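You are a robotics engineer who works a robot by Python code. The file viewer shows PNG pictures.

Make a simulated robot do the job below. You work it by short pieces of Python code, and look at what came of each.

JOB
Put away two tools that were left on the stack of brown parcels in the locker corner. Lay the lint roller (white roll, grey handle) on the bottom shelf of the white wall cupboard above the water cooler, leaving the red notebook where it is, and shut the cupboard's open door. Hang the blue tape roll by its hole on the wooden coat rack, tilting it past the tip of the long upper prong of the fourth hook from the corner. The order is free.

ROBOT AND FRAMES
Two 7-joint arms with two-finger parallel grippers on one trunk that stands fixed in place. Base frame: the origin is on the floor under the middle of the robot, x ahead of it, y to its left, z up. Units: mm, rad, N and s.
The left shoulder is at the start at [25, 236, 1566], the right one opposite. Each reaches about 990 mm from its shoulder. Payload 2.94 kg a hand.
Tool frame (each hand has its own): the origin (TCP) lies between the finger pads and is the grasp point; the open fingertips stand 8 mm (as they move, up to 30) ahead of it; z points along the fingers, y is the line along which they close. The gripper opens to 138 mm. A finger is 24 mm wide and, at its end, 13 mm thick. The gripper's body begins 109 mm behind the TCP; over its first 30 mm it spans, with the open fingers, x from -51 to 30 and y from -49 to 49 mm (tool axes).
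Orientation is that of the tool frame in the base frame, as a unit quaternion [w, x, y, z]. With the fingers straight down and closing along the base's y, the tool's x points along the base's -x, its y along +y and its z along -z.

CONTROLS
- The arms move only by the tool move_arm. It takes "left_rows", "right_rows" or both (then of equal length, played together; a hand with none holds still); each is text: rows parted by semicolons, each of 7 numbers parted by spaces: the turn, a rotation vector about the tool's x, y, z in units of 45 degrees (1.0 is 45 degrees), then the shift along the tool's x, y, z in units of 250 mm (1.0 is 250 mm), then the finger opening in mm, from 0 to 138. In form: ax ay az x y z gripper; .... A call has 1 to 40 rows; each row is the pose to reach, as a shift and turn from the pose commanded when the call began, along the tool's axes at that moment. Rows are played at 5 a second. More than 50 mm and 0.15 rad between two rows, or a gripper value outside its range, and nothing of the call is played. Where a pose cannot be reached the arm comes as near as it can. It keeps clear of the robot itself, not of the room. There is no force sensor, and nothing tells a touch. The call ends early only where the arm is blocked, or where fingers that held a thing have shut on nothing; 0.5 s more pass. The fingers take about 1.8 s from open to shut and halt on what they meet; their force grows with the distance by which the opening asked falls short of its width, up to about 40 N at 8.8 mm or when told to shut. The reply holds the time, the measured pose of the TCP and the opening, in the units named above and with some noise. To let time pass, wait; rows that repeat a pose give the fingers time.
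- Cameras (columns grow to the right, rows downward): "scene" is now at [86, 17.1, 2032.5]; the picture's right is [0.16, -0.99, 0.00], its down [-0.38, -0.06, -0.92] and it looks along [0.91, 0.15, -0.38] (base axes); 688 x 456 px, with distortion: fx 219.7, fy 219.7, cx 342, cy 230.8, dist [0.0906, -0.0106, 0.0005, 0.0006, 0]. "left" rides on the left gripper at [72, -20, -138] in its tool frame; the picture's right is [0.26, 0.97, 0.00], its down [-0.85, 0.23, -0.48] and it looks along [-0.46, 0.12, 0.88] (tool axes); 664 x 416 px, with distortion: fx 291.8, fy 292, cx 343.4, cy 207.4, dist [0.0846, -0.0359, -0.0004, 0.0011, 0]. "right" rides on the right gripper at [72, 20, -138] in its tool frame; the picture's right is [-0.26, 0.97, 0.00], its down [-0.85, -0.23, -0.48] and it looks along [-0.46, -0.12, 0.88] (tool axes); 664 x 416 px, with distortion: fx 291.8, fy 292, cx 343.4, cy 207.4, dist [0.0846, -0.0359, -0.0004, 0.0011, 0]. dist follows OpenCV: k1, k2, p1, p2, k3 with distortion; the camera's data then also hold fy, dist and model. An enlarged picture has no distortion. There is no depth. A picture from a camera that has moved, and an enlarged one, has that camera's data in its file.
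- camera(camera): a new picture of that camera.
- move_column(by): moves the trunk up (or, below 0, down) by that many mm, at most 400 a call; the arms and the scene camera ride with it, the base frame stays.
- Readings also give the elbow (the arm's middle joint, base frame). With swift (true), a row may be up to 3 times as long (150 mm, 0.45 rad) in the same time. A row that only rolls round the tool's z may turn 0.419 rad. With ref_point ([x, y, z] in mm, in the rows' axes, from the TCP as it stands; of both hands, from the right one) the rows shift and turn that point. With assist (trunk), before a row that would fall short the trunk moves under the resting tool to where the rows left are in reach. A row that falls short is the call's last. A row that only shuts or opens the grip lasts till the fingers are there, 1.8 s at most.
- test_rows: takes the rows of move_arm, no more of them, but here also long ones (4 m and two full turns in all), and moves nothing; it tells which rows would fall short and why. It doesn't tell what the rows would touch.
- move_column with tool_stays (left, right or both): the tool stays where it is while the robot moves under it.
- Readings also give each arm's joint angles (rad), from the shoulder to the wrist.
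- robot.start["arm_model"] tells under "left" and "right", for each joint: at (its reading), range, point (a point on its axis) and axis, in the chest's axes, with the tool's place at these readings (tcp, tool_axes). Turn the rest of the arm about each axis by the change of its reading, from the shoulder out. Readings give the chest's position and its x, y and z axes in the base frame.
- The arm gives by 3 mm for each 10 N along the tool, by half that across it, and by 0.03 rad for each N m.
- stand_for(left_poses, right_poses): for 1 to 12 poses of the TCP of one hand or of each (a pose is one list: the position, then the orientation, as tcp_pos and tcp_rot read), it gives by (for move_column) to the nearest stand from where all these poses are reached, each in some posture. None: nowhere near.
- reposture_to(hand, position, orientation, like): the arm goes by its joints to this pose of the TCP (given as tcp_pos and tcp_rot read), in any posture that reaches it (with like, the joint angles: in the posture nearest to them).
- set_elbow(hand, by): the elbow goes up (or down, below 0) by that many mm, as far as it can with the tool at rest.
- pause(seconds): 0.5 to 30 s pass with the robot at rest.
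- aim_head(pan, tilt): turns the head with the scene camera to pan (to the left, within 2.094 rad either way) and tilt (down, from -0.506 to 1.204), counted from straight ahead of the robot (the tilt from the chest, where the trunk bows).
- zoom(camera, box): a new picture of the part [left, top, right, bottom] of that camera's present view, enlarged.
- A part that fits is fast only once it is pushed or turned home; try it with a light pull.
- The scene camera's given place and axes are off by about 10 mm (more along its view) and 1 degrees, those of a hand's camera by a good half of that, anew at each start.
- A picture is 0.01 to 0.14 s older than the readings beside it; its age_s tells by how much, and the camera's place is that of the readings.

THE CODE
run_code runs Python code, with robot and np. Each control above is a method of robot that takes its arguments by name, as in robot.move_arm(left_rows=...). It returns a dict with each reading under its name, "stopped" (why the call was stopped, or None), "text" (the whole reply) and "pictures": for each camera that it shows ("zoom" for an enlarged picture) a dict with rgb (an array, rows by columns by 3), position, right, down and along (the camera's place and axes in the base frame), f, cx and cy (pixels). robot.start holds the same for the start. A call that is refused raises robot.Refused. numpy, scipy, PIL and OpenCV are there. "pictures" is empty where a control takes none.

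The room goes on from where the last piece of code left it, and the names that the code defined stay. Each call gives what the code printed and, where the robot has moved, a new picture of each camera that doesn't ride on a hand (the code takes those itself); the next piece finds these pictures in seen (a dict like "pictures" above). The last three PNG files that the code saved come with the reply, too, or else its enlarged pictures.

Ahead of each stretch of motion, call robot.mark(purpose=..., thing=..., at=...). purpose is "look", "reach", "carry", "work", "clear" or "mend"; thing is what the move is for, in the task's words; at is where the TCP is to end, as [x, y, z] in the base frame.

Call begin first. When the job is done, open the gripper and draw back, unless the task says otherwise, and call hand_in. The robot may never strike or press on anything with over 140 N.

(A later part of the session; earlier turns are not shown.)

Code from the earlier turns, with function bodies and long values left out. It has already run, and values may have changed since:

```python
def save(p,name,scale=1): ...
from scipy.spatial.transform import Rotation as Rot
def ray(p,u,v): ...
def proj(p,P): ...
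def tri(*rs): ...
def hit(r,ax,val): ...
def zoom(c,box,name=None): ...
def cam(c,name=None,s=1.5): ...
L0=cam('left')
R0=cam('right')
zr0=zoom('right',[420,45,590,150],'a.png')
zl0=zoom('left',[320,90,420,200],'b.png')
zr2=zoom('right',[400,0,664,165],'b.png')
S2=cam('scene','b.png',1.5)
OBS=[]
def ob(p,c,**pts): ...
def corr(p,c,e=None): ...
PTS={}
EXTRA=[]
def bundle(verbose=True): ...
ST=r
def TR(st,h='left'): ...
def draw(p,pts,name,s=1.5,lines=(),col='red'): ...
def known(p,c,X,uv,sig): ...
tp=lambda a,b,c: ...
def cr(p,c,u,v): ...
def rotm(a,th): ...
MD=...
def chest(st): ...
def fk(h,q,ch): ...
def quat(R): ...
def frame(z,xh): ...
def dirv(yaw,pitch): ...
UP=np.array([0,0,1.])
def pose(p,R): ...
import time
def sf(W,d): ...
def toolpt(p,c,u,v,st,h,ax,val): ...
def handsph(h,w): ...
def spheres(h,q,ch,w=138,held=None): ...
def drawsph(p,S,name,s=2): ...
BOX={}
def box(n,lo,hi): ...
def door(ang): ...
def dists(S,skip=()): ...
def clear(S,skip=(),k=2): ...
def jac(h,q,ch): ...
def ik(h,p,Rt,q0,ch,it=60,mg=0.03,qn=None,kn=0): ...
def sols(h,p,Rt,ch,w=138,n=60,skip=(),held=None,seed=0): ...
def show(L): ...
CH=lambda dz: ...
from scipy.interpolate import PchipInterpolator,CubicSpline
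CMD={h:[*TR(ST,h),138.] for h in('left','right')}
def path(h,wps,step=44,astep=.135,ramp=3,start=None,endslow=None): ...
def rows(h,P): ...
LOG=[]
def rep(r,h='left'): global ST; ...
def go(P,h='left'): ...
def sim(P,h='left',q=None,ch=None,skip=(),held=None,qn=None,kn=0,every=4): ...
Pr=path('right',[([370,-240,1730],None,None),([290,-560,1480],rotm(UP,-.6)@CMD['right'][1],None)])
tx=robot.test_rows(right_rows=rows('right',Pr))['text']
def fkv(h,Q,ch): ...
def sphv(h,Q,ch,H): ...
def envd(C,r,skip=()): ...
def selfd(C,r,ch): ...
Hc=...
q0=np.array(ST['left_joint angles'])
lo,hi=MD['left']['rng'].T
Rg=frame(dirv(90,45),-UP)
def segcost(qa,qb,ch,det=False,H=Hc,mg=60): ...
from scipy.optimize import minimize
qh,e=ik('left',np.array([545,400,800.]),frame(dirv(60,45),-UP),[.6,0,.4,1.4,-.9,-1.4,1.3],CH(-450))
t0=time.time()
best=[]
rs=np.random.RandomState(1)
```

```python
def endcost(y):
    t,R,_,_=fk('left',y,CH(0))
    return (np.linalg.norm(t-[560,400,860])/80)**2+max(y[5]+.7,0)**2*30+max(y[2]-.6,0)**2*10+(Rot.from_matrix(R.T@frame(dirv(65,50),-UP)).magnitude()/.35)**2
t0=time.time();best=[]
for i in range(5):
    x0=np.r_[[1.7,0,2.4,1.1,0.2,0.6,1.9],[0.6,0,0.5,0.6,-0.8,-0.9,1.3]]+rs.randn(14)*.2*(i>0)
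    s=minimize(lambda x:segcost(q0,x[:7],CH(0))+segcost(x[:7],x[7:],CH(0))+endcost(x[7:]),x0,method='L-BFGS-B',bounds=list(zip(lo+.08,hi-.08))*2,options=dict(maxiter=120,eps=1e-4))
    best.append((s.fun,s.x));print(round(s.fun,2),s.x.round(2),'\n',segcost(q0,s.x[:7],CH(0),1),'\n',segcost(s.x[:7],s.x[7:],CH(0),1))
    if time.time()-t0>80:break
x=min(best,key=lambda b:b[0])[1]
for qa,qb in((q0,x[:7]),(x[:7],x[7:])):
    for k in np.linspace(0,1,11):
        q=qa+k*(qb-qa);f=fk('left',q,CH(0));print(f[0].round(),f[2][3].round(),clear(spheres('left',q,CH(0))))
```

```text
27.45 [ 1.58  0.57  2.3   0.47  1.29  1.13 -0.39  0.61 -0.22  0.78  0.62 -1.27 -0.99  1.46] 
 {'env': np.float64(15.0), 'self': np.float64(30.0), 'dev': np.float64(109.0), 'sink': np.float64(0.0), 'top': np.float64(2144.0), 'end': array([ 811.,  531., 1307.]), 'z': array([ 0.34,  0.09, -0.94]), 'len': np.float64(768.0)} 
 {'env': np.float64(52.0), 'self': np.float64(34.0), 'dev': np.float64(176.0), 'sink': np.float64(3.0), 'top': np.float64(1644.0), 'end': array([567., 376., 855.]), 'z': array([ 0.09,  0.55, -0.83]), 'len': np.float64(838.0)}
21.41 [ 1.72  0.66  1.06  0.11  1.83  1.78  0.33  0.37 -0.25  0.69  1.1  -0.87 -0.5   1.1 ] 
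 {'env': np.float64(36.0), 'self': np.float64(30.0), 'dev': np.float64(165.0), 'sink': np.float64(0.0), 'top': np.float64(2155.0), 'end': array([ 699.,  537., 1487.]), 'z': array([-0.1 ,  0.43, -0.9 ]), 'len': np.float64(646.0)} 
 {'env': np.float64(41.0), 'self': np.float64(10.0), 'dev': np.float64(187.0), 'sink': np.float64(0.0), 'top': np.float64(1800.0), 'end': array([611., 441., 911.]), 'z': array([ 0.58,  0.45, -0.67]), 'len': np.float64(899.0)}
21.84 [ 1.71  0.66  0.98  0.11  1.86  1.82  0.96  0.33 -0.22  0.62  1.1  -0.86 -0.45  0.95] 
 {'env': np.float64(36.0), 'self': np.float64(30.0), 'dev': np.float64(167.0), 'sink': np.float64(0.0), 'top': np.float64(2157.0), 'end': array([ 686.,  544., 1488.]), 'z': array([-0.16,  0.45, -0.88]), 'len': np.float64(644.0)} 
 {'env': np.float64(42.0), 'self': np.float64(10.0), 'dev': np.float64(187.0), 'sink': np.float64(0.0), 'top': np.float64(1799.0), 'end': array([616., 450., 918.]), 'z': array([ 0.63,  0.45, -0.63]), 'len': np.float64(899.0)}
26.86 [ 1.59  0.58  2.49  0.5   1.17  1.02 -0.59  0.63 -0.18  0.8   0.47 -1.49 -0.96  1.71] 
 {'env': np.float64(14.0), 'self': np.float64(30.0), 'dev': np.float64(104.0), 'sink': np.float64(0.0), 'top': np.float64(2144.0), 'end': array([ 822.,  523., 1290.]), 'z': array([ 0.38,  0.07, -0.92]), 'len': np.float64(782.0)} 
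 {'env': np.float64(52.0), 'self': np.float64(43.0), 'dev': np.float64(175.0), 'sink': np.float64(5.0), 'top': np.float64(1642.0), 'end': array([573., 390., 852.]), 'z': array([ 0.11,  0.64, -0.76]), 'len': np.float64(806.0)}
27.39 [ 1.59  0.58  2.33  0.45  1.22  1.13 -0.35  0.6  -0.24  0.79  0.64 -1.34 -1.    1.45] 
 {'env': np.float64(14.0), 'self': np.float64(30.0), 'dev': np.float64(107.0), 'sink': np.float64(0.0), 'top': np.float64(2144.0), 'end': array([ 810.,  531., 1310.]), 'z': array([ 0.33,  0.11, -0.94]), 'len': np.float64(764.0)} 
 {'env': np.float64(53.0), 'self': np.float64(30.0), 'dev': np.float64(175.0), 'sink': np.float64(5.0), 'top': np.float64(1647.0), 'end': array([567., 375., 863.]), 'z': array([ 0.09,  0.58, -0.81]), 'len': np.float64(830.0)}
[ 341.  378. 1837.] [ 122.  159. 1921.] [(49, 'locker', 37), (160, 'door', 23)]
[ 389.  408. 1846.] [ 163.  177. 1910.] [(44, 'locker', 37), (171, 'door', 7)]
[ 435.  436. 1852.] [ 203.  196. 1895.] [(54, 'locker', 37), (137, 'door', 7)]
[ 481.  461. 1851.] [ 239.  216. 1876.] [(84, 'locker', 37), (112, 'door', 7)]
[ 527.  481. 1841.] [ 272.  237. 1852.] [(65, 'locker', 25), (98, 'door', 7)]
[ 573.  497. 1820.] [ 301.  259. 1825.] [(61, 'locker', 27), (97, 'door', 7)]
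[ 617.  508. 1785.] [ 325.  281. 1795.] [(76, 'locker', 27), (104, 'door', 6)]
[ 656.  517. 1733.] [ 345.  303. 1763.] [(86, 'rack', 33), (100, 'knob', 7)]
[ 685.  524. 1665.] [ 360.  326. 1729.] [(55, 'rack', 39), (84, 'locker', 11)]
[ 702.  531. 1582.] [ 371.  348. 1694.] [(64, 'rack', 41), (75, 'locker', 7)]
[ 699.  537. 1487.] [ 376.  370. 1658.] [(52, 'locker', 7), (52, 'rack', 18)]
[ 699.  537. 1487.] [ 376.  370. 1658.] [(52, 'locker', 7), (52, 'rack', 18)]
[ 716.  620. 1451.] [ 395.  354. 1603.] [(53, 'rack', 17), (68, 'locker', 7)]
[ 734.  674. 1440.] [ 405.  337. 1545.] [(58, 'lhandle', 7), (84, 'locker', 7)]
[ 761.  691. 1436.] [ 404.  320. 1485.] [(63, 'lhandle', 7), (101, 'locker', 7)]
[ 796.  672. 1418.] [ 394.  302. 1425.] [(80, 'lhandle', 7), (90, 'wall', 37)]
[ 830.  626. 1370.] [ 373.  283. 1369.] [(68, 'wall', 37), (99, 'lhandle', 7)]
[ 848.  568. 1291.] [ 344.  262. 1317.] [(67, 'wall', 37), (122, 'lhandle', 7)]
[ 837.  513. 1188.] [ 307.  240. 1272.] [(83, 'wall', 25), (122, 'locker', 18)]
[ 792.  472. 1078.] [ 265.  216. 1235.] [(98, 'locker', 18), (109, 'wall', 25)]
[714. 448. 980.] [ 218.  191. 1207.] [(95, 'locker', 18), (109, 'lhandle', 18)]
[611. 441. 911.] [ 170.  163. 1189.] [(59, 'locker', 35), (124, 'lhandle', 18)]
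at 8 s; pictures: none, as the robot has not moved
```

```python
def Rd(yaw,pitch,roll=0): return rotm(UP,np.radians(yaw))@frame(dirv(0,pitch),[-1,0,-1] if pitch>-40 else -UP)@rotm(UP,np.radians(roll))
for wps in ([([470,400,1760],Rd(0,88),70),([660,380,1450],Rd(5,75),70),([680,370,1150],Rd(15,60),70),([620,370,900],Rd(35,55),70)],
            [([470,400,1760],Rd(0,88),70),([660,350,1450],Rd(5,75),70),([700,330,1150],Rd(5,45),70),([620,370,950],Rd(30,35),70)],):
    P1=path('left',wps);q1=sim(P1,every=2);print(robot.test_rows(left_rows=rows('left',P1))['text'])
```

```text
0 [ 354.  382. 1832.] [2.9  0.32 2.02 1.28 0.37 2.   2.12] [ 131.  163. 1920.] [(44, 'locker', 37), (162, 'door', 23)] 
2 [ 417.  394. 1799.] [2.79 0.35 2.07 1.25 0.47 1.92 2.16] [ 173.  178. 1908.] [(36, 'locker', 39), (159, 'door', 9)] 
4 [ 485.  400. 1746.] [2.67 0.35 2.13 1.26 0.58 1.8  2.21] [ 215.  184. 1888.] [(45, 'locker', 41), (121, 'door', 9)] 
6 [ 543.  397. 1682.] [2.58 0.32 2.2  1.32 0.68 1.64 2.24] [ 248.  178. 1866.] [(79, 'locker', 53), (88, 'door', 8)] 
8 [ 594.  391. 1613.] [2.49 0.29 2.28 1.4  0.79 1.47 2.26] [ 278.  171. 1841.] [(48, 'locker', 16), (57, 'door', 8)] 
10 [ 635.  385. 1537.] [2.41 0.25 2.37 1.49 0.91 1.28 2.26] [ 304.  164. 1815.] [(32, 'door', 8), (53, 'locker', 16)] 
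12 [ 659.  380. 1454.] [2.34 0.22 2.48 1.61 1.06 1.05 2.2 ] [ 324.  156. 1790.] [(15, 'door', 8), (48, 'knob', 9)] 
14 [ 669.  376. 1368.] [2.21 0.09 2.49 1.75 1.42 0.93 2.01] [ 351.  122. 1732.] [(-28, 'knob', 9), (-24, 'door', 8)] 
16 [ 676.  373. 1281.] [ 2.03 -0.06  2.5   1.83  1.84  0.89  1.84] [ 372.   90. 1653.] [(-57, 'door', 8), (-19, 'knob', 8)] 
18 [ 679.  370. 1195.] [ 1.86 -0.16  2.53  1.8   2.18  0.81  1.75] [ 380.   76. 1578.] [(-38, 'door', 8), (28, 'knob', 6)] 
20 [ 678.  370. 1108.] [ 1.67 -0.23  2.53  1.69  2.43  0.72  1.73] [ 376.   73. 1503.] [(-4, 'door', 6), (36, 'bottle', 8)] 
22 [ 662.  370. 1023.] [ 1.49 -0.29  2.52  1.56  2.67  0.58  1.72] [ 362.   74. 1438.] [(13, 'bottle', 8), (51, 'door', 6)] 
24 [635. 370. 941.] [ 1.18 -0.4   2.24  1.41  2.79  0.48  1.99] [ 314.   71. 1345.] [(51, 'bottle', 8), (141, 'lhandle', 16)] 
26 [620. 370. 900.] [ 1.08 -0.4   2.2   1.3   2.84  0.38  2.04] [ 299.   80. 1319.] [(66, 'bottle', 9), (146, 'locker', 41)] 
rows 27 worst (-57, (-57, 'door', 8), 16)
every row is in reach
0 [ 354.  382. 1832.] [2.9  0.32 2.02 1.28 0.37 1.99 2.12] [ 131.  163. 1920.] [(44, 'locker', 37), (162, 'door', 23)] 
2 [ 418.  395. 1799.] [2.79 0.35 2.07 1.25 0.47 1.92 2.16] [ 173.  178. 1908.] [(36, 'locker', 39), (159, 'door', 9)] 
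4 [ 486.  400. 1745.] [2.67 0.35 2.13 1.26 0.58 1.79 2.21] [ 215.  183. 1888.] [(46, 'locker', 41), (121, 'door', 9)] 
6 [ 543.  391. 1679.] [2.58 0.31 2.21 1.34 0.69 1.64 2.25] [ 248.  173. 1865.] [(84, 'door', 8), (84, 'locker', 53)] 
8 [ 593.  377. 1608.] [2.5  0.26 2.29 1.43 0.8  1.47 2.29] [ 276.  159. 1839.] [(50, 'door', 8), (56, 'locker', 16)] 
10 [ 633.  362. 1532.] [2.42 0.2  2.38 1.53 0.93 1.27 2.29] [ 300.  144. 1812.] [(20, 'door', 8), (70, 'locker', 16)] 
12 [ 660.  350. 1449.] [2.36 0.16 2.5  1.64 1.09 1.04 2.22] [ 318.  133. 1787.] [(-2, 'door', 8), (34, 'knob', 10)] 
14 [ 678.  342. 1364.] [2.22 0.01 2.52 1.81 1.55 0.92 1.94] [ 343.   92. 1723.] [(-42, 'knob', 9), (-33, 'door', 8)] 
16 [ 691.  335. 1277.] [ 2.02 -0.18  2.53  1.89  2.15  0.9   1.64] [ 360.   53. 1627.] [(-52, 'door', 9), (26, 'knob', 8)] 
18 [ 699.  331. 1190.] [ 1.78 -0.3   2.53  1.83  2.66  0.9   1.43] [ 360.   40. 1529.] [(24, 'door', 6), (44, 'bottle', 9)] 
20 [ 694.  333. 1103.] [ 1.49 -0.4   2.25  1.66  2.66  0.85  1.7 ] [ 342.   43. 1435.] [(12, 'bottle', 8), (75, 'door', 6)] ERR 0.173
22 [ 664.  348. 1023.] [ 1.29 -0.4   2.15  1.46  2.66  0.59  1.95] [ 329.   62. 1379.] [(28, 'bottle', 8), (118, 'door', 6)] ERR 0.295
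24 [628. 366. 962.] [ 0.06 -0.19  0.37  1.52  2.66  0.65  3.  ] [  73.  189. 1158.] [(123, 'bottle', 18), (130, 'lhandle', 16)] ERR 0.231
25 [620. 370. 950.] [ 0.18 -0.3   0.66  1.47  2.83  0.48  3.  ] [ 107.  154. 1171.] [(120, 'lhandle', 16), (121, 'locker', 16)] ERR 0.026
rows 26 worst (-52, (-52, 'door', 9), 16)
left hand would fall short: row 21, 22, 23, 24, 25, 26 (row 21: joint 2, 5 at its end (1 is at the shoulder); short by 33.0 mm and 0.052 rad; another posture of the arm reaches the last pose; with assist the robot looks for a place from which the rows are in reach)
at 8 s; pictures: scene
```

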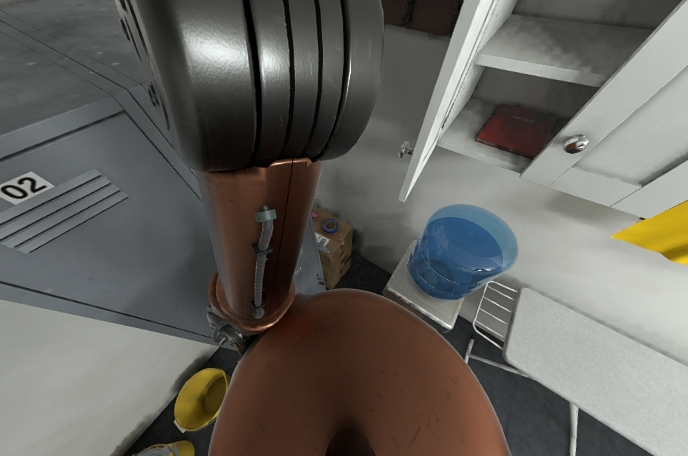

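```python
print('handle top',tri(cr(zl0,'left',421,180),cr(zr2,'right',550,98)),'bottom',tri(cr(zl0,'left',400,141),cr(zr2,'right',459,101)),'lock',tri(cr(zl0,'left',437,213),cr(zr2,'right',621,99)))
print(hit(cr(zl0,'left',336,140),0,392),hit(cr(zr2,'right',419,117),0,392))
H6=np.array([(0,38,15,16),(0,-38,15,16),(0,40,-45,18),(0,-40,-45,18),(-10,0,-140,62),(77,-21,-148,32),(0,0,-200,42)],float)
def colcost(q,a,b,det=False,mg=70):
    e=np.array([envd(*sphv('left',q[None],CH(z),H6)[:2]).min() for z in np.linspace(a,b,5)])
    return e.min().round() if det else (np.maximum(mg-e,0)**2).sum()/80
def endcost(y,dz):
    t,R,_,_=fk('left',y,CH(dz))
    return (np.linalg.norm(t-[560,430,800])/60)**2+max(y[5]+.9,0)**2*30+max(y[2]-.6,0)**2*10+(Rot.from_matrix(R.T@frame(dirv(65,50),-UP)).magnitude()/.35)**2
def tot(x):
    X=x.reshape(-1,7)
    return segcost(q0,X[0],CH(0),H=H6,mg=70)+colcost(X[0],0,-400)+sum(segcost(a,b,CH(-400),H=H6,mg=70) for a,b in zip(X,X[1:]))+endcost(X[-1],-400)
inits=[[[2.8,.2,1.6,1.1,.4,1.9,2],[1.3,.1,1.0,.6,-.2,.3,1.6],[.8,0,.4,1.5,-.8,-1.4,1]],
       [[2.6,.3,1.4,1.0,1.0,1.9,2],[1.2,0,.2,1.3,0,0,1.6],[.8,0,.4,1.5,-.8,-1.4,1]],
       [[2.6,.3,1.7,.8,.2,.6,2],[1.7,0,.6,1.1,-.4,-1,1.6],[.8,0,.4,1.5,-.8,-1.4,1]],
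       [[2.3,.2,.4,.8,2.2,1.9,2],[1.0,0,-.1,1.7,1,.3,1.6],[.8,0,.4,1.5,-.8,-1.4,1]],
       [[2.3,.4,1.6,.7,-.3,0,2],[.8,0,.4,1.5,-.8,-1.4,1]]]
t0=time.time();best=[]
def pr(d): return {k:(v.tolist()) for k,v in d.items()}
for x0 in inits:
    s=minimize(tot,np.ravel(x0),method='L-BFGS-B',bounds=list(zip(lo+.08,hi-.08))*len(x0),options=dict(maxiter=90,eps=1e-4))
    X=s.x.reshape(-1,7);best.append((s.fun,X));print(round(s.fun,2),'\n',X.round(2),'\n',pr(segcost(q0,X[0],CH(0),1,H6)),colcost(X[0],0,-400,1))
    for a,b in zip(X,X[1:]):print(' ',pr(segcost(a,b,CH(-400),1,H6)))
    if time.time()-t0>100:break
```

```text
handle top (array([ 397.25 ,  497.774, 1380.995]), [0.0, 0.0]) bottom (array([ 398.056,  499.397, 1286.972]), [0.1, 0.1]) lock (array([ 398.769,  497.702, 1437.392]), [0.1, 0.1])
[ 392.     449.232 1364.163] [ 392.     435.267 1342.928]
5.47 
 [[ 2.62  0.36  2.16  0.92  0.6   1.93  2.  ]
 [ 1.21  0.04  1.45  0.97 -0.1   0.52  1.3 ]
 [ 0.48 -0.17  0.28  1.75 -0.82 -1.63  0.75]] 
 {'env': 68.0, 'self': 30.0, 'dev': 10.0, 'sink': 0.0, 'top': 2144.0, 'end': [527.0, 352.0, 1802.0], 'z': [0.07, 0.11, -0.99], 'len': 192.0} 70.0
  {'env': 68.0, 'self': 73.0, 'dev': 116.0, 'sink': 0.0, 'top': 1710.0, 'end': [735.0, 684.0, 1017.0], 'z': [0.37, 0.87, 0.31], 'len': 612.0}
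  {'env': 70.0, 'self': 31.0, 'dev': 106.0, 'sink': 0.0, 'top': 1193.0, 'end': [563.0, 433.0, 800.0], 'z': [0.3, 0.58, -0.76], 'len': 470.0}
5.55 
 [[ 2.63  0.37  2.19  0.91  0.57  1.93  1.95]
 [ 1.05 -0.    1.26  0.93  0.02  0.45  1.42]
 [ 0.51 -0.22  0.36  1.73 -0.87 -1.56  0.72]] 
 {'env': 68.0, 'self': 30.0, 'dev': 10.0, 'sink': 0.0, 'top': 2144.0, 'end': [523.0, 351.0, 1803.0], 'z': [0.06, 0.12, -0.99], 'len': 189.0} 71.0
  {'env': 68.0, 'self': 73.0, 'dev': 159.0, 'sink': 0.0, 'top': 1712.0, 'end': [771.0, 636.0, 938.0], 'z': [0.55, 0.79, 0.27], 'len': 696.0}
  {'env': 69.0, 'self': 23.0, 'dev': 102.0, 'sink': 0.0, 'top': 1190.0, 'end': [567.0, 437.0, 798.0], 'z': [0.31, 0.59, -0.75], 'len': 412.0}
7.0 
 [[ 2.61  0.47  1.76  0.46  1.15  1.42  0.69]
 [ 1.36  0.14  1.17  1.2  -0.87 -0.4   0.86]
 [ 0.53 -0.13  0.29  1.69 -0.8  -1.71  0.75]] 
 {'env': 64.0, 'self': 30.0, 'dev': 48.0, 'sink': 0.0, 'top': 2231.0, 'end': [627.0, 379.0, 2057.0], 'z': [0.78, 0.4, -0.47], 'len': 378.0} 78.0
  {'env': 69.0, 'self': 90.0, 'dev': 164.0, 'sink': 0.0, 'top': 1829.0, 'end': [756.0, 688.0, 1231.0], 'z': [0.68, 0.73, 0.1], 'len': 660.0}
  {'env': 70.0, 'self': 40.0, 'dev': 58.0, 'sink': 0.0, 'top': 1285.0, 'end': [570.0, 431.0, 802.0], 'z': [0.24, 0.56, -0.79], 'len': 551.0}
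214.54 
 [[ 2.39 -0.01 -0.03  1.12  2.5   1.93  1.5 ]
 [ 0.56  0.29  0.34  1.47  0.76  0.73  1.67]
 [ 0.51 -0.15  0.32  1.46 -0.96 -1.3   1.03]] 
 {'env': 9.0, 'self': -3.0, 'dev': 199.0, 'sink': 0.0, 'top': 2273.0, 'end': [412.0, -79.0, 2119.0], 'z': [0.91, 0.36, 0.19], 'len': 724.0} 105.0
  {'env': -32.0, 'self': 9.0, 'dev': 191.0, 'sink': 0.0, 'top': 1773.0, 'end': [643.0, 596.0, 1166.0], 'z': [0.28, 0.48, 0.83], 'len': 1005.0}
  {'env': 57.0, 'self': 36.0, 'dev': 180.0, 'sink': 0.0, 'top': 1200.0, 'end': [636.0, 453.0, 772.0], 'z': [0.38, 0.69, -0.62], 'len': 606.0}
at 8 s; pictures: none, as the robot has not moved
```

```python
box('lhandle',[385,440,1270],[412,500,1400]);box('lhandle2',[385,440,380],[412,500,560]);box('lhandle3',[60,440,1270],[130,500,1400]);box('lhandle4',[60,440,380],[130,500,560])
ob(zl0,'left',hT=(421,180),hB=(400,141),lock=(437,213));ob(zr2,'right',hT=(550,98),hB=(459,101),lock=(621,99))
X=best[0][1];t1,R1_,_,_=fk('left',X[0],CH(0))
P1=path('left',[(t1,R1_,70)]);q1=sim(P1,every=2);tx=robot.test_rows(left_rows=rows('left',P1))['text'];print(tx,colcost(q1,0,-400,1))
if 'every row' in tx and colcost(q1,0,-400,1)>40:
    robot.mark(purpose="reach",thing="lint roller",at=[548,540,668])
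    go(P1)
    L1=cam('left','a.png');ST1=ST
```

```text
0 [ 353.  377. 1836.] [2.9  0.31 2.03 1.27 0.37 2.   2.1 ] [ 128.  161. 1920.] [(49, 'locker', 37), (156, 'door', 23)] 
2 [ 415.  368. 1824.] [2.82 0.33 2.11 1.19 0.44 1.95 2.07] [ 160.  168. 1911.] [(60, 'locker', 37), (147, 'door', 23)] 
4 [ 490.  357. 1809.] [2.71 0.36 2.19 1.03 0.51 1.92 2.04] [ 203.  183. 1894.] [(93, 'locker', 39), (112, 'door', 10)] 
6 [ 527.  352. 1802.] [2.64 0.38 2.22 0.92 0.55 1.91 2.03] [ 227.  195. 1882.] [(96, 'door', 10), (124, 'locker', 39)] 
rows 7 worst (49, (49, 'locker', 37), 0)
every row is in reach 69.0
t 9.9 stopped None | tcp [ 526.9  351.6 1800.7] err [ 0.1 -0.1 -1.6] rot err [ 0.    -0.    -0.004] w 70.5 
 q [2.637, 0.377, 2.213, 0.92, 0.557, 1.909, 2.023] elbow [227.4, 193.3, 1881.8] chest [0.1, -0.7, 1523.7] [0.0007, -0.0003, 1.0] [(95, 'door', 10), (124, 'locker', 39)]
at 10 s; pictures: scene, a.png
```

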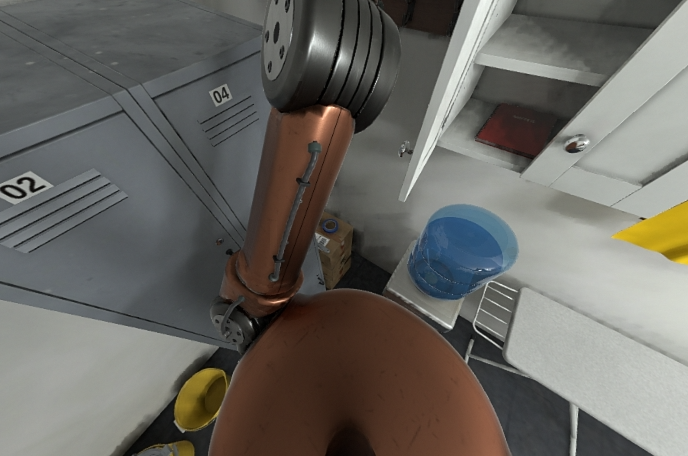

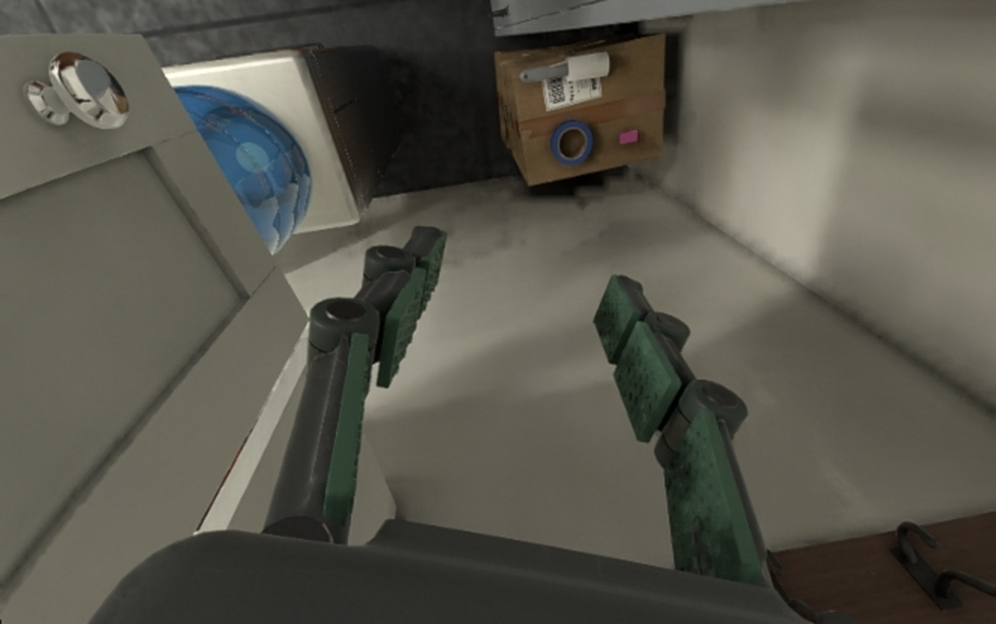

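```python
zl4=zoom('left',[315,10,465,130],'a.png')
zl5=zoom('left',[0,10,270,360])
def sync(r):
    for h in('left','right'): CMD[h]=[*TR(r,h),CMD[h][2]]
robot.mark(purpose="reach",thing="lint roller",at=[548,540,668])
r=robot.move_column(by=-400);print(r['text']);sync(r);rep(r)
L2=cam('left','b.png');ST2=ST
uv=proj(corr(L2,'left'),[670,690,640])[0];print(uv)
zl6=zoom('left',[int(uv[0]-110),max(0,int(uv[1]-80)),int(uv[0]+110),int(uv[1]+80)],'c.png')
```

```text
time: 15.4
left_tcp_pos: [527.7, 350.0, 1403.0]
left_tcp_rot: [0.022, 0.2, 0.978, 0.062]
left_width: 70.5
left_joint angles: [2.677, 0.195, 1.751, 1.175, 0.787, 2.014, 1.71]
left_elbow: [290.0, 131.9, 1451.3]
right_tcp_pos: [285.7, -561.9, 1078.9]
right_tcp_rot: [0.002, 0.297, 0.955, 0.001]
right_width: 137.8
right_joint angles: [1.215, 2.501, -0.948, 2.229, 2.22, -1.531, 0.75]
right_elbow: [-72.9, -524.7, 1330.7]
trunk travel left (down, up): [-295.0, 439.0]
chest position: [45.1, 0.5, 1124.4]
chest axes: [[0.992, 0.0, -0.1258], [0.0, 1.0, 0.0003], [0.1258, -0.0003, 0.992]]
head pan, tilt: [0.6, 1.002]
t 15.4 stopped None | tcp [ 527.7  350.  1403. ] err [0. 0. 0.] rot err [0. 0. 0.] w 70.5 
 q [2.677, 0.195, 1.751, 1.175, 0.787, 2.014, 1.71] elbow [290.0, 131.9, 1451.3] chest [45.1, 0.5, 1124.4] [0.1258, -0.0003, 0.992] [(32, 'door', 9), (67, 'knob', 11)]
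[431.455  95.879]
at 15 s; pictures: scene, a.png, b.png, c.png
```

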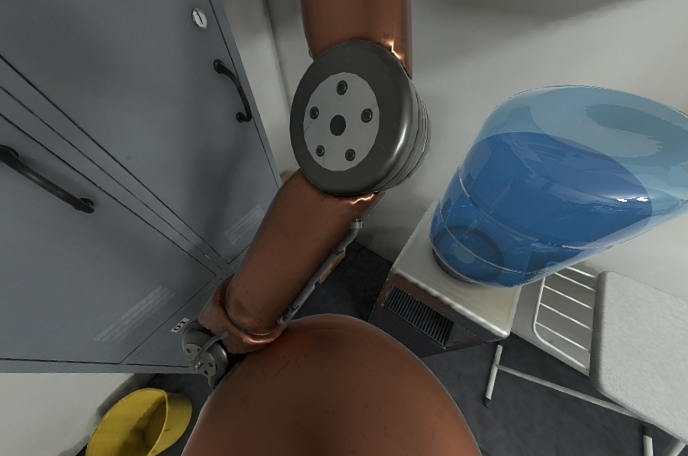

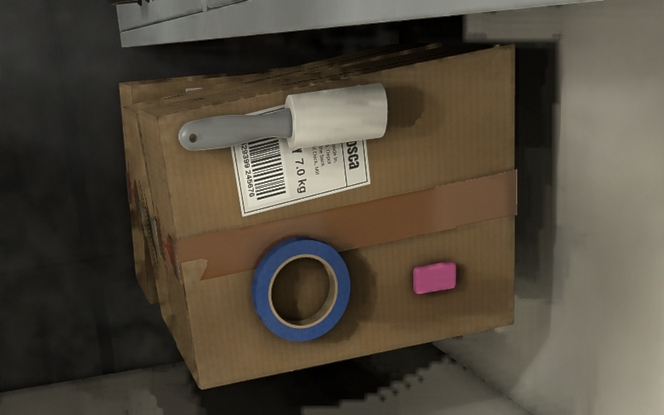

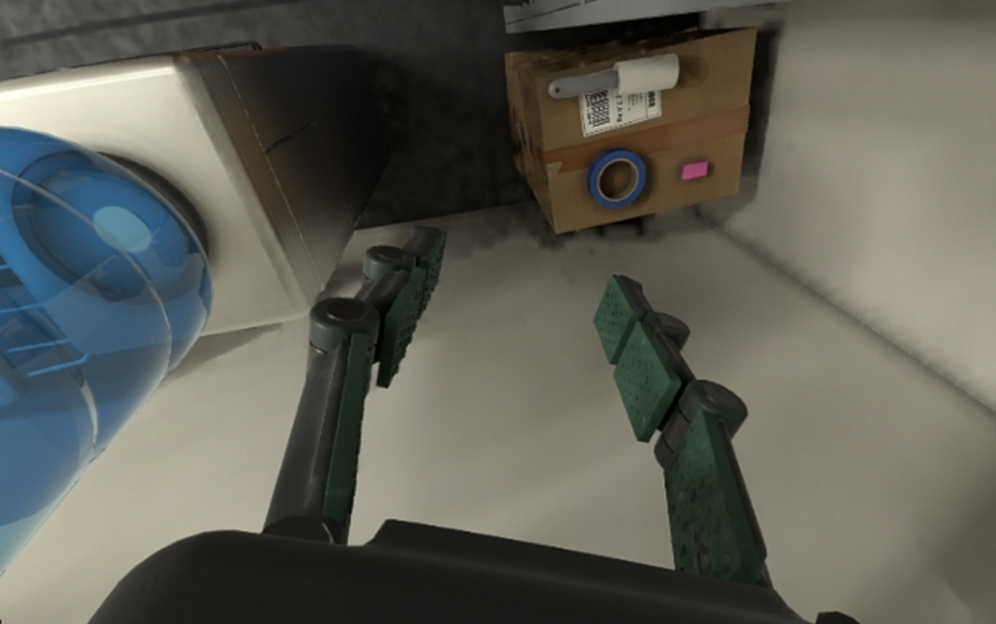

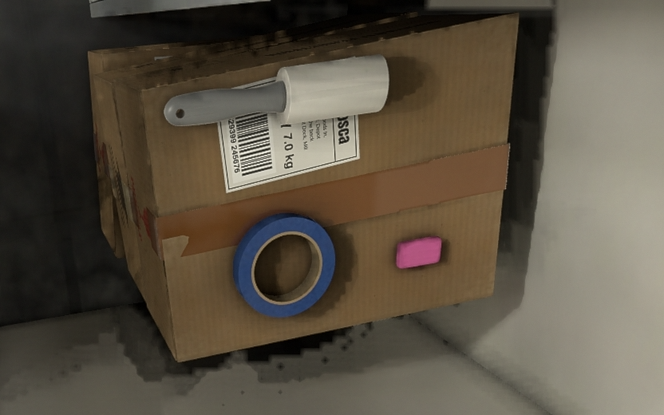

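```python
ob(zl4,'left',tape=(303.5,291),hole=(193,138),label=(243,216),boxf=(200,389),pink=(435,278),label2=(371,183),boxn2=(514,44),boxf2=(513,323),boxn=(158,117))
ob(zl6,'left',tape=(286,268),hole=(180,113),label=(226,193),boxf=(178,361),pink=(420,253),label2=(360,158),boxn2=(518,13),boxf2=(493,295),boxn=(141,90))
ob(zr0,'right',label2=(412,167),boxf2=(576,297))
ob(L1,'left',cap=(252/1.5,157/1.5),doorO=(141/1.5,35/1.5));ob(L2,'left',cap=(122/1.5,229/1.5))
S3=cam('scene');ob(S3,'scene',cap=(465,254),lock=(199,17.5))
OBS[:]=[o for o in OBS if o[2]!='rknob']
bundle()
zb=PTS['label'][2]
for p,pts in((zl4,[(178,138),(293,120),(382,110),(335,89),(338,141)]),(zl6,[(163,113),(285,96),(385,82),(335,61),(338,118)])):
    print([hit(cr(p,'left',*uv),2,zb+27).round() for uv in pts])
print('handle width',hit(cr(zl6,'left',200,92),2,zb+27),hit(cr(zl6,'left',203,124),2,zb+27),hit(cr(zl6,'left',260,87),2,zb+27),hit(cr(zl6,'left',263,113),2,zb+27))
chl=chest(ST);qs=np.array(ST['left_joint angles'])
ph=np.array([548,440,775.]);Rh=Rd(80,45)
def curve(x,n=31):
    X=np.vstack([qs,x.reshape(-1,7)]);return CubicSpline(np.linspace(0,1,len(X)),X,bc_type='natural')(np.linspace(0,1,n))
def nullv(Q,ch):
    t,R,P,A=fkv('left',Q,ch);J=np.concatenate([np.cross(A,t[:,None]-P)/300,A],2).transpose(0,2,1);U,S,V=np.linalg.svd(J);return V[:,-1],S[:,-1]
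def tot(x,det=False):
    Q=curve(x);C,r,t,R=sphv('left',Q,chl,H6);e=envd(C,r).min(1);s=selfd(C,r,chl).min(1);dQ=np.diff(Q,axis=0)
    n,sv=nullv((Q[1:]+Q[:-1])/2,chl);nu=(n*dQ).sum(1)
    if det: return e.round(),s.min(),np.abs(nu).sum(),sv.min()
    return (dQ**2).sum()*3+(np.diff(t,axis=0)**2).sum()/2e4+(nu**2).sum()*200+(np.maximum(75-e,0)**2).sum()/500+(np.maximum(15-s,0)**2).sum()/100+(np.maximum(.25-sv,0)**2).sum()*100+(np.linalg.norm(t[-1]-ph)/20)**2+(Rot.from_matrix(R[-1].T@Rh).magnitude()/.15)**2+(np.maximum(Q-hi+.12,0)**2+np.maximum(lo+.12-Q,0)**2).sum()*50+(Q[-1,2]-.35)**2*10
x0=np.array([[2.0,.15,1.6,1.0,.3,1.2,1.5],[1.21,.04,1.45,.97,-.1,.52,1.3],[.8,0,.8,1.4,-.5,-.6,1.0],[.55,-.1,.3,1.75,-.82,-1.6,.9]])
s=minimize(tot,x0.ravel(),method='L-BFGS-B',options=dict(maxiter=200,eps=1e-4));print(s.fun,s.x.reshape(-1,7).round(2),tot(s.x,1))
Q=curve(s.x,13);tt_,RR_,_,_=fkv('left',Q,chl)
P2=path('left',[(a,b,70) for a,b in zip(tt_[1:],RR_[1:])]);sim(P2,every=2)
if len(P2)<=40:print(robot.test_rows(left_rows=rows('left',P2))['text'])
```

```text
scene [ 0.294  0.03  -0.107] [-8.011 10.669 -4.572] sd [0.08  0.087 0.05 ] [1.339 1.176 0.932]
left [ 0.162 -0.384  0.057] [-2.685  1.481 -7.689] sd [0.078 0.104 0.117] [0.5   0.446 0.767]
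right [ 0.468 -0.82  -0.047] [ 3.178  3.158 -4.018] sd [0.086 0.081 0.111] [1.098 1.111 1.572]
boxf [816.8 484.1 650.7] [3.6 2.7 7. ]
boxf2 [806.  884.8 644.5] [ 5.2  7.5 12.2]
boxn [515.9 474.4 651. ] [1.9 2.7 7. ]
boxn2 [504.6 882.9 627.4] [ 2.3  7.4 13. ]
cap [579.2 -81.6 984.3] [1.8 1.7 3.7]
doorI [ 413.1  119.3 1551.6] [1.  0.9 1.5]
doorO [ 412.1  135.7 1550.6] [0.9 0.9 1.4]
hB [ 397.1  495.4 1289.5] [1.3 2.  3.9]
hT [ 396.5  494.6 1382.5] [1.2 1.7 3.3]
hole [539.6 505.3 685.7] [2.1 2.8 7.7]
label [629.7 556.7 650.9] [2.6 3.  6.9]
label2 [619.2 710.6 642.6] [ 3.3  5.8 12.5]
lock [ 397.8  494.1 1439.9] [1.  1.3 1.9]
nbFL [ 716.7   53.8 1565.3] [5.8 1.2 4.7]
pink [732.  779.8 659.2] [ 4.1  5.7 10. ]
rdoor [ 648.1  -83.5 1551.1] [2.2 1.2 1.7]
rdoor2 [ 648.6 -145.  1551.2] [2.7 1.5 2.2]
shelfFL [ 669.3  139.8 1564.1] [5.3 1.7 4.9]
tape [717.7 615.5 673.6] [3.6 3.8 8.5]
big []
[array([537., 492., 678.]), array([539., 618., 678.]), array([543., 716., 678.]), array([516., 666., 678.]), array([566., 666., 678.])]
[array([537., 488., 678.]), array([541., 614., 678.]), array([543., 719., 678.]), array([517., 666., 678.]), array([569., 670., 678.])]
handle width [524.044 526.985 677.894] [553.625 527.873 677.894] [528.583 588.432 677.894] [552.813 590.739 677.894]
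13.442544894186097 [[ 1.67  0.35  1.74  0.99  0.49  1.06  1.38]
 [ 1.07  0.09  1.19  1.1   0.05  0.25  1.57]
 [ 0.71  0.15  0.62  1.36 -0.32 -0.48  1.37]
 [ 0.53 -0.21  0.31  1.74 -1.01 -1.64  0.97]] (array([ 32.,  46.,  70.,  86., 107., 108.,  99.,  91.,  92., 103., 105., 106., 109., 112., 104., 100.,  99.,  92.,  89.,  86.,  79.,  76.,  77.,
        73.,  73.,  79.,  92., 111., 102.,  88.,  63.]), np.float64(26.313792340894793), np.float64(0.09453472272370456), np.float64(0.24074784142617234))
0 [ 534.  359. 1394.] [2.66 0.2  1.76 1.18 0.78 1.99 1.7 ] [ 298.  132. 1447.] [(29, 'door', 9), (71, 'knob', 11)] 
2 [ 565.  406. 1348.] [2.55 0.23 1.77 1.15 0.76 1.9  1.66] [ 332.  150. 1424.] [(41, 'door', 9), (72, 'locker', 16)] 
4 [ 593.  465. 1291.] [2.41 0.27 1.78 1.1  0.73 1.78 1.6 ] [ 370.  175. 1391.] [(72, 'bottle', 7), (72, 'locker', 55)] 
6 [ 604.  528. 1232.] [2.28 0.29 1.79 1.1  0.69 1.65 1.54] [ 401.  195. 1353.] [(79, 'locker', 55), (80, 'bottle', 7)] 
8 [ 608.  592. 1173.] [2.14 0.32 1.8  1.08 0.65 1.51 1.48] [ 428.  217. 1309.] [(98, 'bottle', 7), (99, 'locker', 55)] 
10 [ 609.  657. 1116.] [1.98 0.35 1.8  1.03 0.61 1.37 1.44] [ 448.  246. 1255.] [(108, 'locker', 25), (121, 'lhandle', 10)] 
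12 [ 604.  725. 1067.] [1.81 0.37 1.78 0.98 0.55 1.22 1.4 ] [ 460.  272. 1195.] [(98, 'locker', 25), (122, 'lhandle', 6)] 
14 [ 598.  771. 1036.] [1.67 0.35 1.75 0.99 0.48 1.04 1.39] [ 463.  281. 1139.] [(91, 'locker', 25), (141, 'lhandle', 6)] 
16 [ 611.  796. 1021.] [1.54 0.31 1.68 0.99 0.4  0.9  1.4 ] [ 459.  282. 1089.] [(104, 'locker', 27), (159, 'bottle', 6)] 
18 [ 636.  805. 1010.] [1.42 0.27 1.61 1.   0.32 0.74 1.44] [ 450.  279. 1042.] [(105, 'locker', 11), (154, 'bottle', 6)] 
20 [ 675.  790. 1000.] [1.32 0.2  1.5  1.02 0.24 0.6  1.49] [ 437.  267. 1000.] [(109, 'locker', 11), (132, 'cooler', 6)] 
22 [719. 764. 988.] [1.22 0.15 1.39 1.04 0.15 0.46 1.52] [422. 259. 964.] [(112, 'locker', 11), (114, 'cooler', 6)] 
24 [761. 724. 973.] [1.13 0.1  1.26 1.08 0.07 0.31 1.56] [404. 249. 932.] [(101, 'cooler', 6), (116, 'locker', 12)] 
26 [790. 692. 960.] [ 1.02  0.09  1.1   1.12 -0.02  0.17  1.59] [382. 252. 900.] [(97, 'wall', 37), (102, 'cooler', 6)] 
28 [805. 670. 950.] [ 0.92  0.1   0.96  1.17 -0.1   0.02  1.58] [362. 263. 877.] [(87, 'wall', 37), (97, 'locker', 12)] 
30 [810. 655. 940.] [ 0.84  0.13  0.83  1.23 -0.17 -0.13  1.55] [342. 278. 858.] [(83, 'locker', 12), (89, 'wall', 37)] 
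32 [810. 640. 925.] [ 0.77  0.16  0.7   1.29 -0.24 -0.29  1.49] [324. 291. 843.] [(74, 'locker', 12), (96, 'wall', 25)] 
34 [801. 621. 900.] [ 0.71  0.17  0.61  1.35 -0.32 -0.46  1.41] [307. 296. 830.] [(75, 'locker', 18), (95, 'wall', 25)] 
36 [783. 595. 866.] [ 0.66  0.14  0.53  1.42 -0.42 -0.66  1.33] [292. 287. 818.] [(72, 'locker', 18), (106, 'wall', 25)] 
38 [750. 564. 830.] [ 0.62  0.08  0.46  1.5  -0.54 -0.89  1.25] [277. 267. 807.] [(83, 'locker', 18), (134, 'wall', 25)] 
40 [698. 528. 798.] [ 0.58  0.    0.39  1.58 -0.68 -1.14  1.16] [261. 239. 797.] [(109, 'locker', 18), (114, 'parcel', 37)] 
42 [630. 484. 781.] [ 0.55 -0.09  0.33  1.67 -0.84 -1.41  1.07] [245. 203. 791.] [(104, 'cooler', 10), (104, 'parcel', 37)] 
44 [568. 447. 774.] [ 0.53 -0.18  0.3   1.73 -0.97 -1.61  1.  ] [231. 173. 790.] [(69, 'locker', 33), (72, 'cooler', 10)] 
45 [555. 440. 774.] [ 0.52 -0.19  0.29  1.74 -0.99 -1.65  0.98] [228. 167. 790.] [(63, 'locker', 33), (67, 'cooler', 10)] 
rows 46 worst (29, (29, 'door', 9), 0)
at 15 s; pictures: none, as the robot has not moved
```

```python
box('locker',[-200,494,0],[450,1000,1800]);box('parcel',[512,474,0],[820,890,649])
Wp=[(a,b,70) for a,b in zip(tt_[1:],RR_[1:])]
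Pa=path('left',Wp[:6],ramp=2);qa=sim(Pa,every=0);tx=robot.test_rows(left_rows=rows('left',P2[:40]))['text'];print(tx)
if 'every row' in tx:
    robot.mark(purpose="reach",thing="lint roller",at=[539,520,685])
    go(Pa);print('pred',qa)
    L3=cam('left','a.png')
    Pb=path('left',Wp[6:],ramp=2);qb=sim(Pb,every=3);tx=robot.test_rows(left_rows=rows('left',Pb))['text'];print(tx)
    if 'every row' in tx and np.abs(qa-ST['left_joint angles']).max()<.2:
        go(Pb);L4=cam('left','b.png');ST4=ST
```

```text
rows 26 worst (29, (29, 'door', 9), 0)
left hand would fall short: row 29, 35, 36, 37, 38, 39, 40 (row 29: the arm is stretched; short by 10.0 mm and 4.957 rad; another posture of the arm reaches the last pose; with assist the robot looks for a place from which the rows are in reach)
at 15 s; pictures: scene
```

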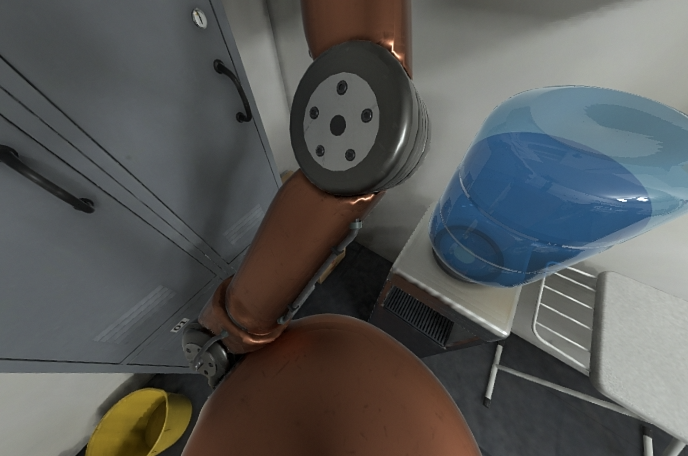

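```python
def rows(h,P):
    p0,R0_,_=CMD[h];out=[];last=np.zeros(3)
    for p,R,w in P:
        v=Rot.from_matrix(R0_.T@R).as_rotvec();a=np.linalg.norm(v)
        if a>1:
            v2=v*(a-2*np.pi)/a
            if np.linalg.norm(v2-last)<np.linalg.norm(v-last):v=v2
        last=v;out.append(' '.join('%.5f'%a for a in np.r_[v/(np.pi/4),R0_.T@(p-p0)/250])+' %.1f'%w)
    return '; '.join(out)
def test(P,h='left'):
    tx=robot.test_rows(**{h+'_rows':rows(h,P)})['text'];print(tx);return 'every row' in tx
if test(P2[:40]) and test(Pa):
    robot.mark(purpose="reach",thing="lint roller",at=[539,520,685])
    go(Pa);print('pred',qa)
    L3=cam('left','a.png')
    Pb=path('left',Wp[6:],ramp=2);qb=sim(Pb,every=3)
    if test(Pb) and np.abs(qa-ST['left_joint angles']).max()<.2:
        go(Pb);L4=cam('left','b.png');ST4=ST
```

```text
every row is in reach
every row is in reach
t 21.7 stopped None | tcp [771.  711.4 965.5] err [-4.2  3.  -1.2] rot err [ 0.001 -0.001  0.005] w 70.5 
 q [1.068, 0.093, 1.187, 1.108, 0.051, 0.25, 1.567] elbow [392.5, 245.2, 915.2] chest [45.2, -0.1, 1125.0] [0.1251, -0.0001, 0.9921] [(100, 'cooler', 6), (110, 'locker', 12)]
pred [1.077 0.093 1.192 1.097 0.032 0.252 1.579]
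0 [782. 701. 964.] [1.05 0.09 1.15 1.11 0.03 0.21 1.57] [389. 250. 910.] [(100, 'cooler', 6), (104, 'wall', 37)] 
3 [806. 666. 948.] [ 0.9   0.11  0.93  1.19 -0.09 -0.01  1.56] [357. 266. 873.] [(87, 'wall', 37), (92, 'locker', 12)] 
6 [811. 645. 931.] [ 0.79  0.15  0.75  1.27 -0.2  -0.24  1.49] [330. 286. 849.] [(75, 'locker', 12), (94, 'wall', 37)] 
9 [799. 616. 894.] [ 0.71  0.16  0.6   1.36 -0.33 -0.5   1.37] [306. 291. 830.] [(77, 'locker', 18), (96, 'wall', 25)] 
12 [761. 573. 839.] [ 0.64  0.09  0.49  1.47 -0.51 -0.82  1.25] [283. 269. 811.] [(78, 'locker', 18), (125, 'wall', 25)] 
15 [684. 518. 792.] [ 0.58 -0.03  0.4   1.6  -0.73 -1.19  1.12] [259. 226. 797.] [(102, 'parcel', 37), (112, 'locker', 48)] 
18 [574. 451. 775.] [ 0.54 -0.19  0.32  1.72 -0.97 -1.58  0.99] [234. 170. 792.] [(71, 'cooler', 10), (73, 'locker', 33)] 
19 [555. 440. 774.] [ 0.53 -0.21  0.31  1.74 -1.01 -1.64  0.97] [229. 161. 792.] [(62, 'locker', 33), (63, 'cooler', 10)] 
rows 20 worst (62, (62, 'locker', 33), 19)
every row is in reach
t 27.0 stopped None | tcp [554.6 444.6 774.3] err [-0.7  4.3  0. ] rot err [0.001 0.003 0.003] w 70.5 
 q [0.529, -0.202, 0.309, 1.742, -1.004, -1.639, 0.97] elbow [229.2, 163.1, 790.9] chest [45.8, -0.4, 1125.0] [0.1255, -0.0003, 0.9921] [(60, 'locker', 33), (65, 'cooler', 10)]
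at 27 s; pictures: scene, a.png, b.png
```

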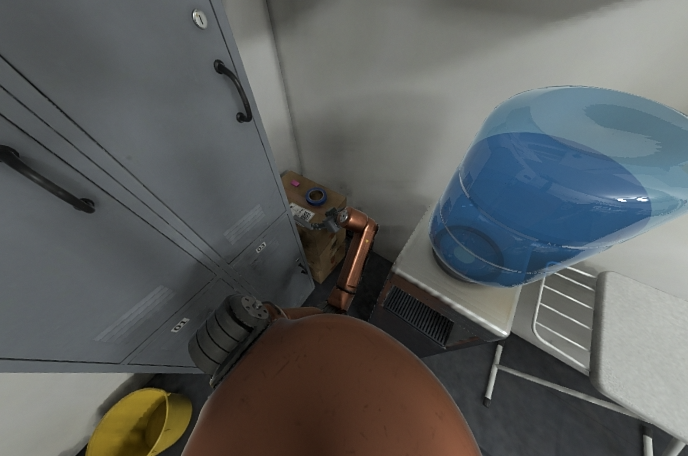

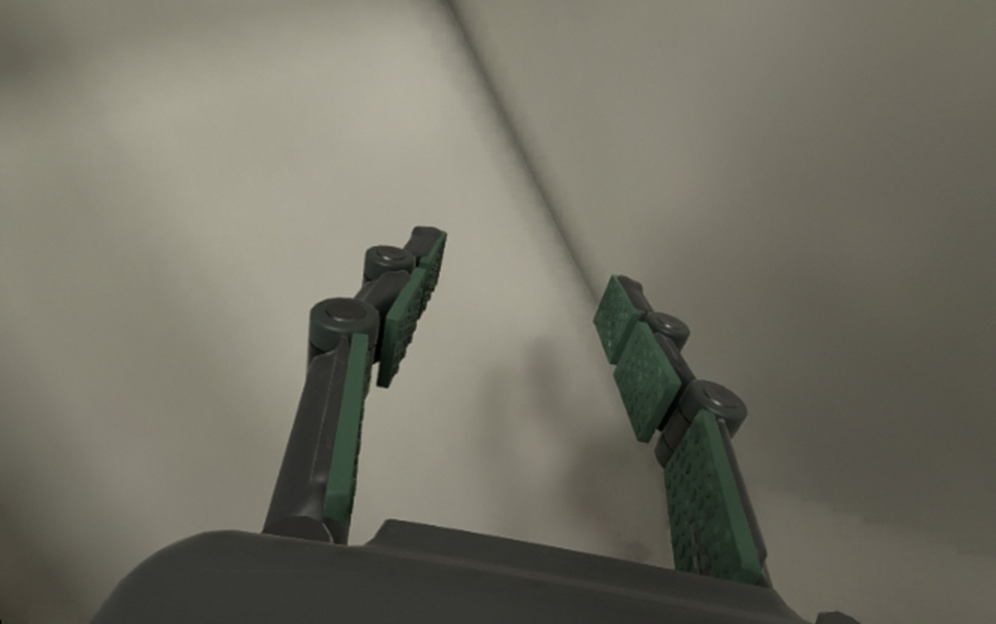

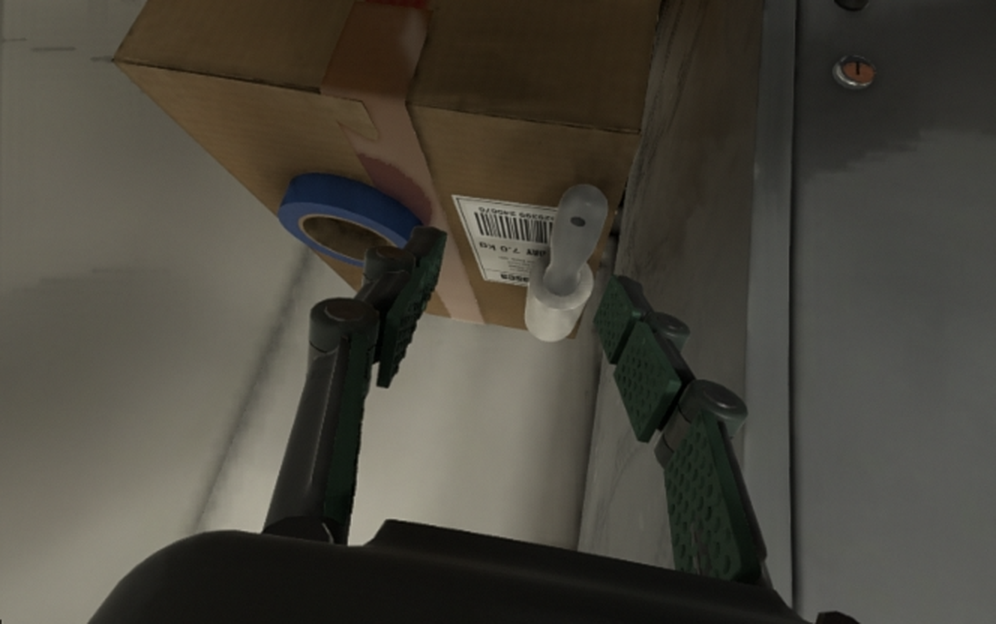

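```python
zl7=zoom('left',[280,70,450,240],'a.png')
zl8=zoom('left',[60,20,320,200],'b.png')
zs6=zoom('scene',[275,165,385,245],'c.png')
print(zl7['position'],L4['position'])
```

```text
[545.  294.3 821.5] [545.  294.3 821.5]
at 27 s; pictures: a.png, b.png, c.png
```

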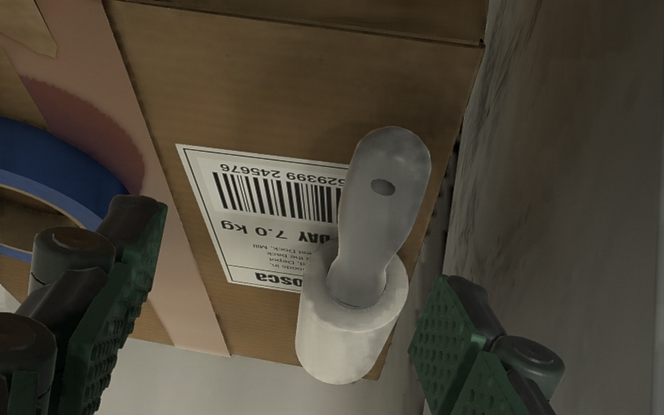

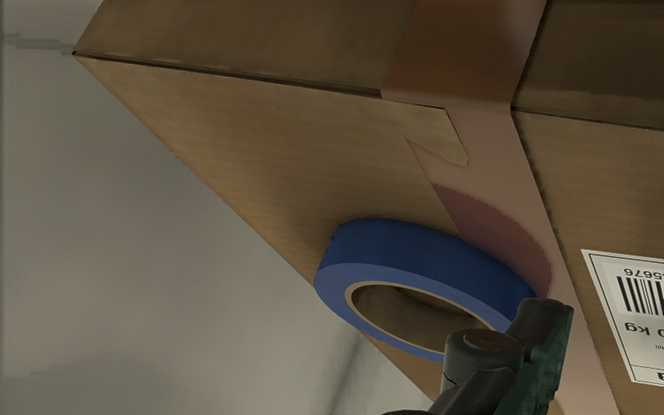

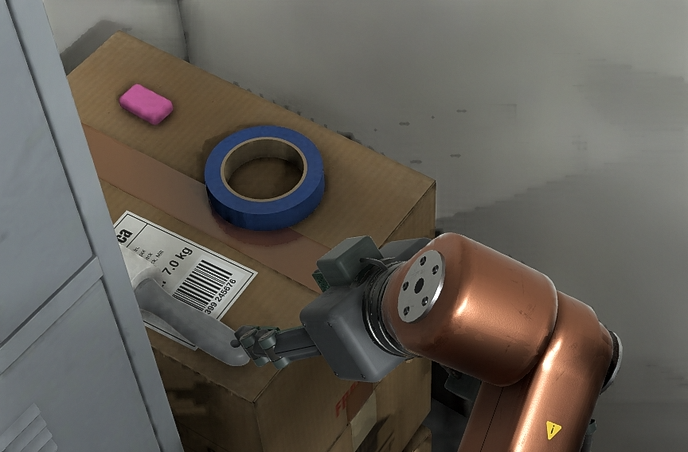

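```python
ob(zl7,'left',hole=(382,187),label=(175.5,143.5),label2=(228,283),boxn=(484,45),boxn2=(378,380))
ob(zl8,'left',boxf=(73,54),label=(581,249))
ob(zs6,'scene',tape=(264,169),label=(257,272),label2=(127,211),boxf=(436,180),boxf2=(117,31),pink=(147,102),hole=(235,343))
EXTRA.append(lambda P,E:np.array([P['label2'][2]-P['label'][2],(P['boxf2'][2]-P['label'][2])/2,(P['boxn2'][2]-P['label'][2])/2]))
bundle()
zb=PTS['label'][2]
print('roll near centre',tri(cr(zl7,'left',356,283),cr(zl6,'left',285,96),cr(zr0,'right',330,119)))
for p,pts in((zl6,[(163,113),(285,96),(385,82),(335,61),(338,118)]),):
    print([hit(cr(p,'left',*uv),2,zb+27).round() for uv in pts])
print([hit(cr(zl7,'left',*uv),2,zb+27).round(1) for uv in((346,180),(428,190),(338,250),(387,268))])
print('roll edges',[hit(cr(zl7,'left',*uv),1,614).round(1) for uv in((303,280),(409,288),(353,332))])
```

```text
scene [ 0.432  0.015 -0.034] [-8.168 10.885 -5.795] sd [0.046 0.07  0.038] [1.24  0.943 0.73 ]
left [ 0.109 -0.352  0.051] [-2.486  1.455 -8.84 ] sd [0.038 0.071 0.089] [0.465 0.428 0.706]
right [ 0.423 -0.708 -0.011] [ 2.411  3.288 -5.355] sd [0.071 0.071 0.096] [0.947 0.985 1.447]
boxf [814.3 484.3 659.7] [1.2 1.2 1.2]
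boxf2 [800.9 878.8 659.7] [1.6 2.2 2.2]
boxn [516.4 473.8 658.6] [0.6 1.4 1.4]
boxn2 [503.1 867.3 659.8] [0.9 2.2 1.4]
cap [579.3 -80.4 986.5] [1.6 1.5 3.4]
doorI [ 413.   119.6 1552.9] [0.9 0.7 1.2]
doorO [ 412.1  136.  1551.9] [0.8 0.7 1.1]
hB [ 396.8  495.7 1292.1] [1.  1.6 3.6]
hT [ 396.2  494.8 1384.9] [0.9 1.5 3. ]
hole [539.1 504.9 695.8] [0.6 1.3 1.2]
label [628.7 556.5 660.7] [0.6 1.3 1. ]
label2 [616.6 704.9 661.3] [0.8 1.7 1.2]
lock [ 397.5  494.4 1442.1] [0.8 1.1 1.6]
nbFL [ 716.1   54.  1567.5] [5.7 1.1 4.4]
pink [730.5 777.6 668.5] [2.2 2.9 4.8]
rdoor [ 648.2  -83.3 1552.4] [2.  1.  1.5]
rdoor2 [ 648.5 -144.8 1552.5] [2.6 1.3 2. ]
shelfFL [ 668.5  139.8 1566.6] [5.2 1.6 4.8]
tape [715.6 614.1 684.1] [1.9 2.1 4.2]
big [('left', 'label', array([ 2.5, -0.4]))]
roll near centre (array([540.442, 612.354, 686.754]), [0.2, 0.6, 0.9])
[array([537., 487., 688.]), array([540., 612., 688.]), array([542., 715., 688.]), array([516., 663., 688.]), array([568., 667., 688.])]
[array([552.3, 518. , 687.7]), array([522.8, 515.4, 687.7]), array([551.3, 577. , 687.7]), array([528.3, 586.5, 687.7])]
roll edges [array([565.9, 614. , 689.3]), array([514.5, 614. , 683.5]), array([537.5, 614. , 711.1])]
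at 27 s; pictures: none, as the robot has not moved
```

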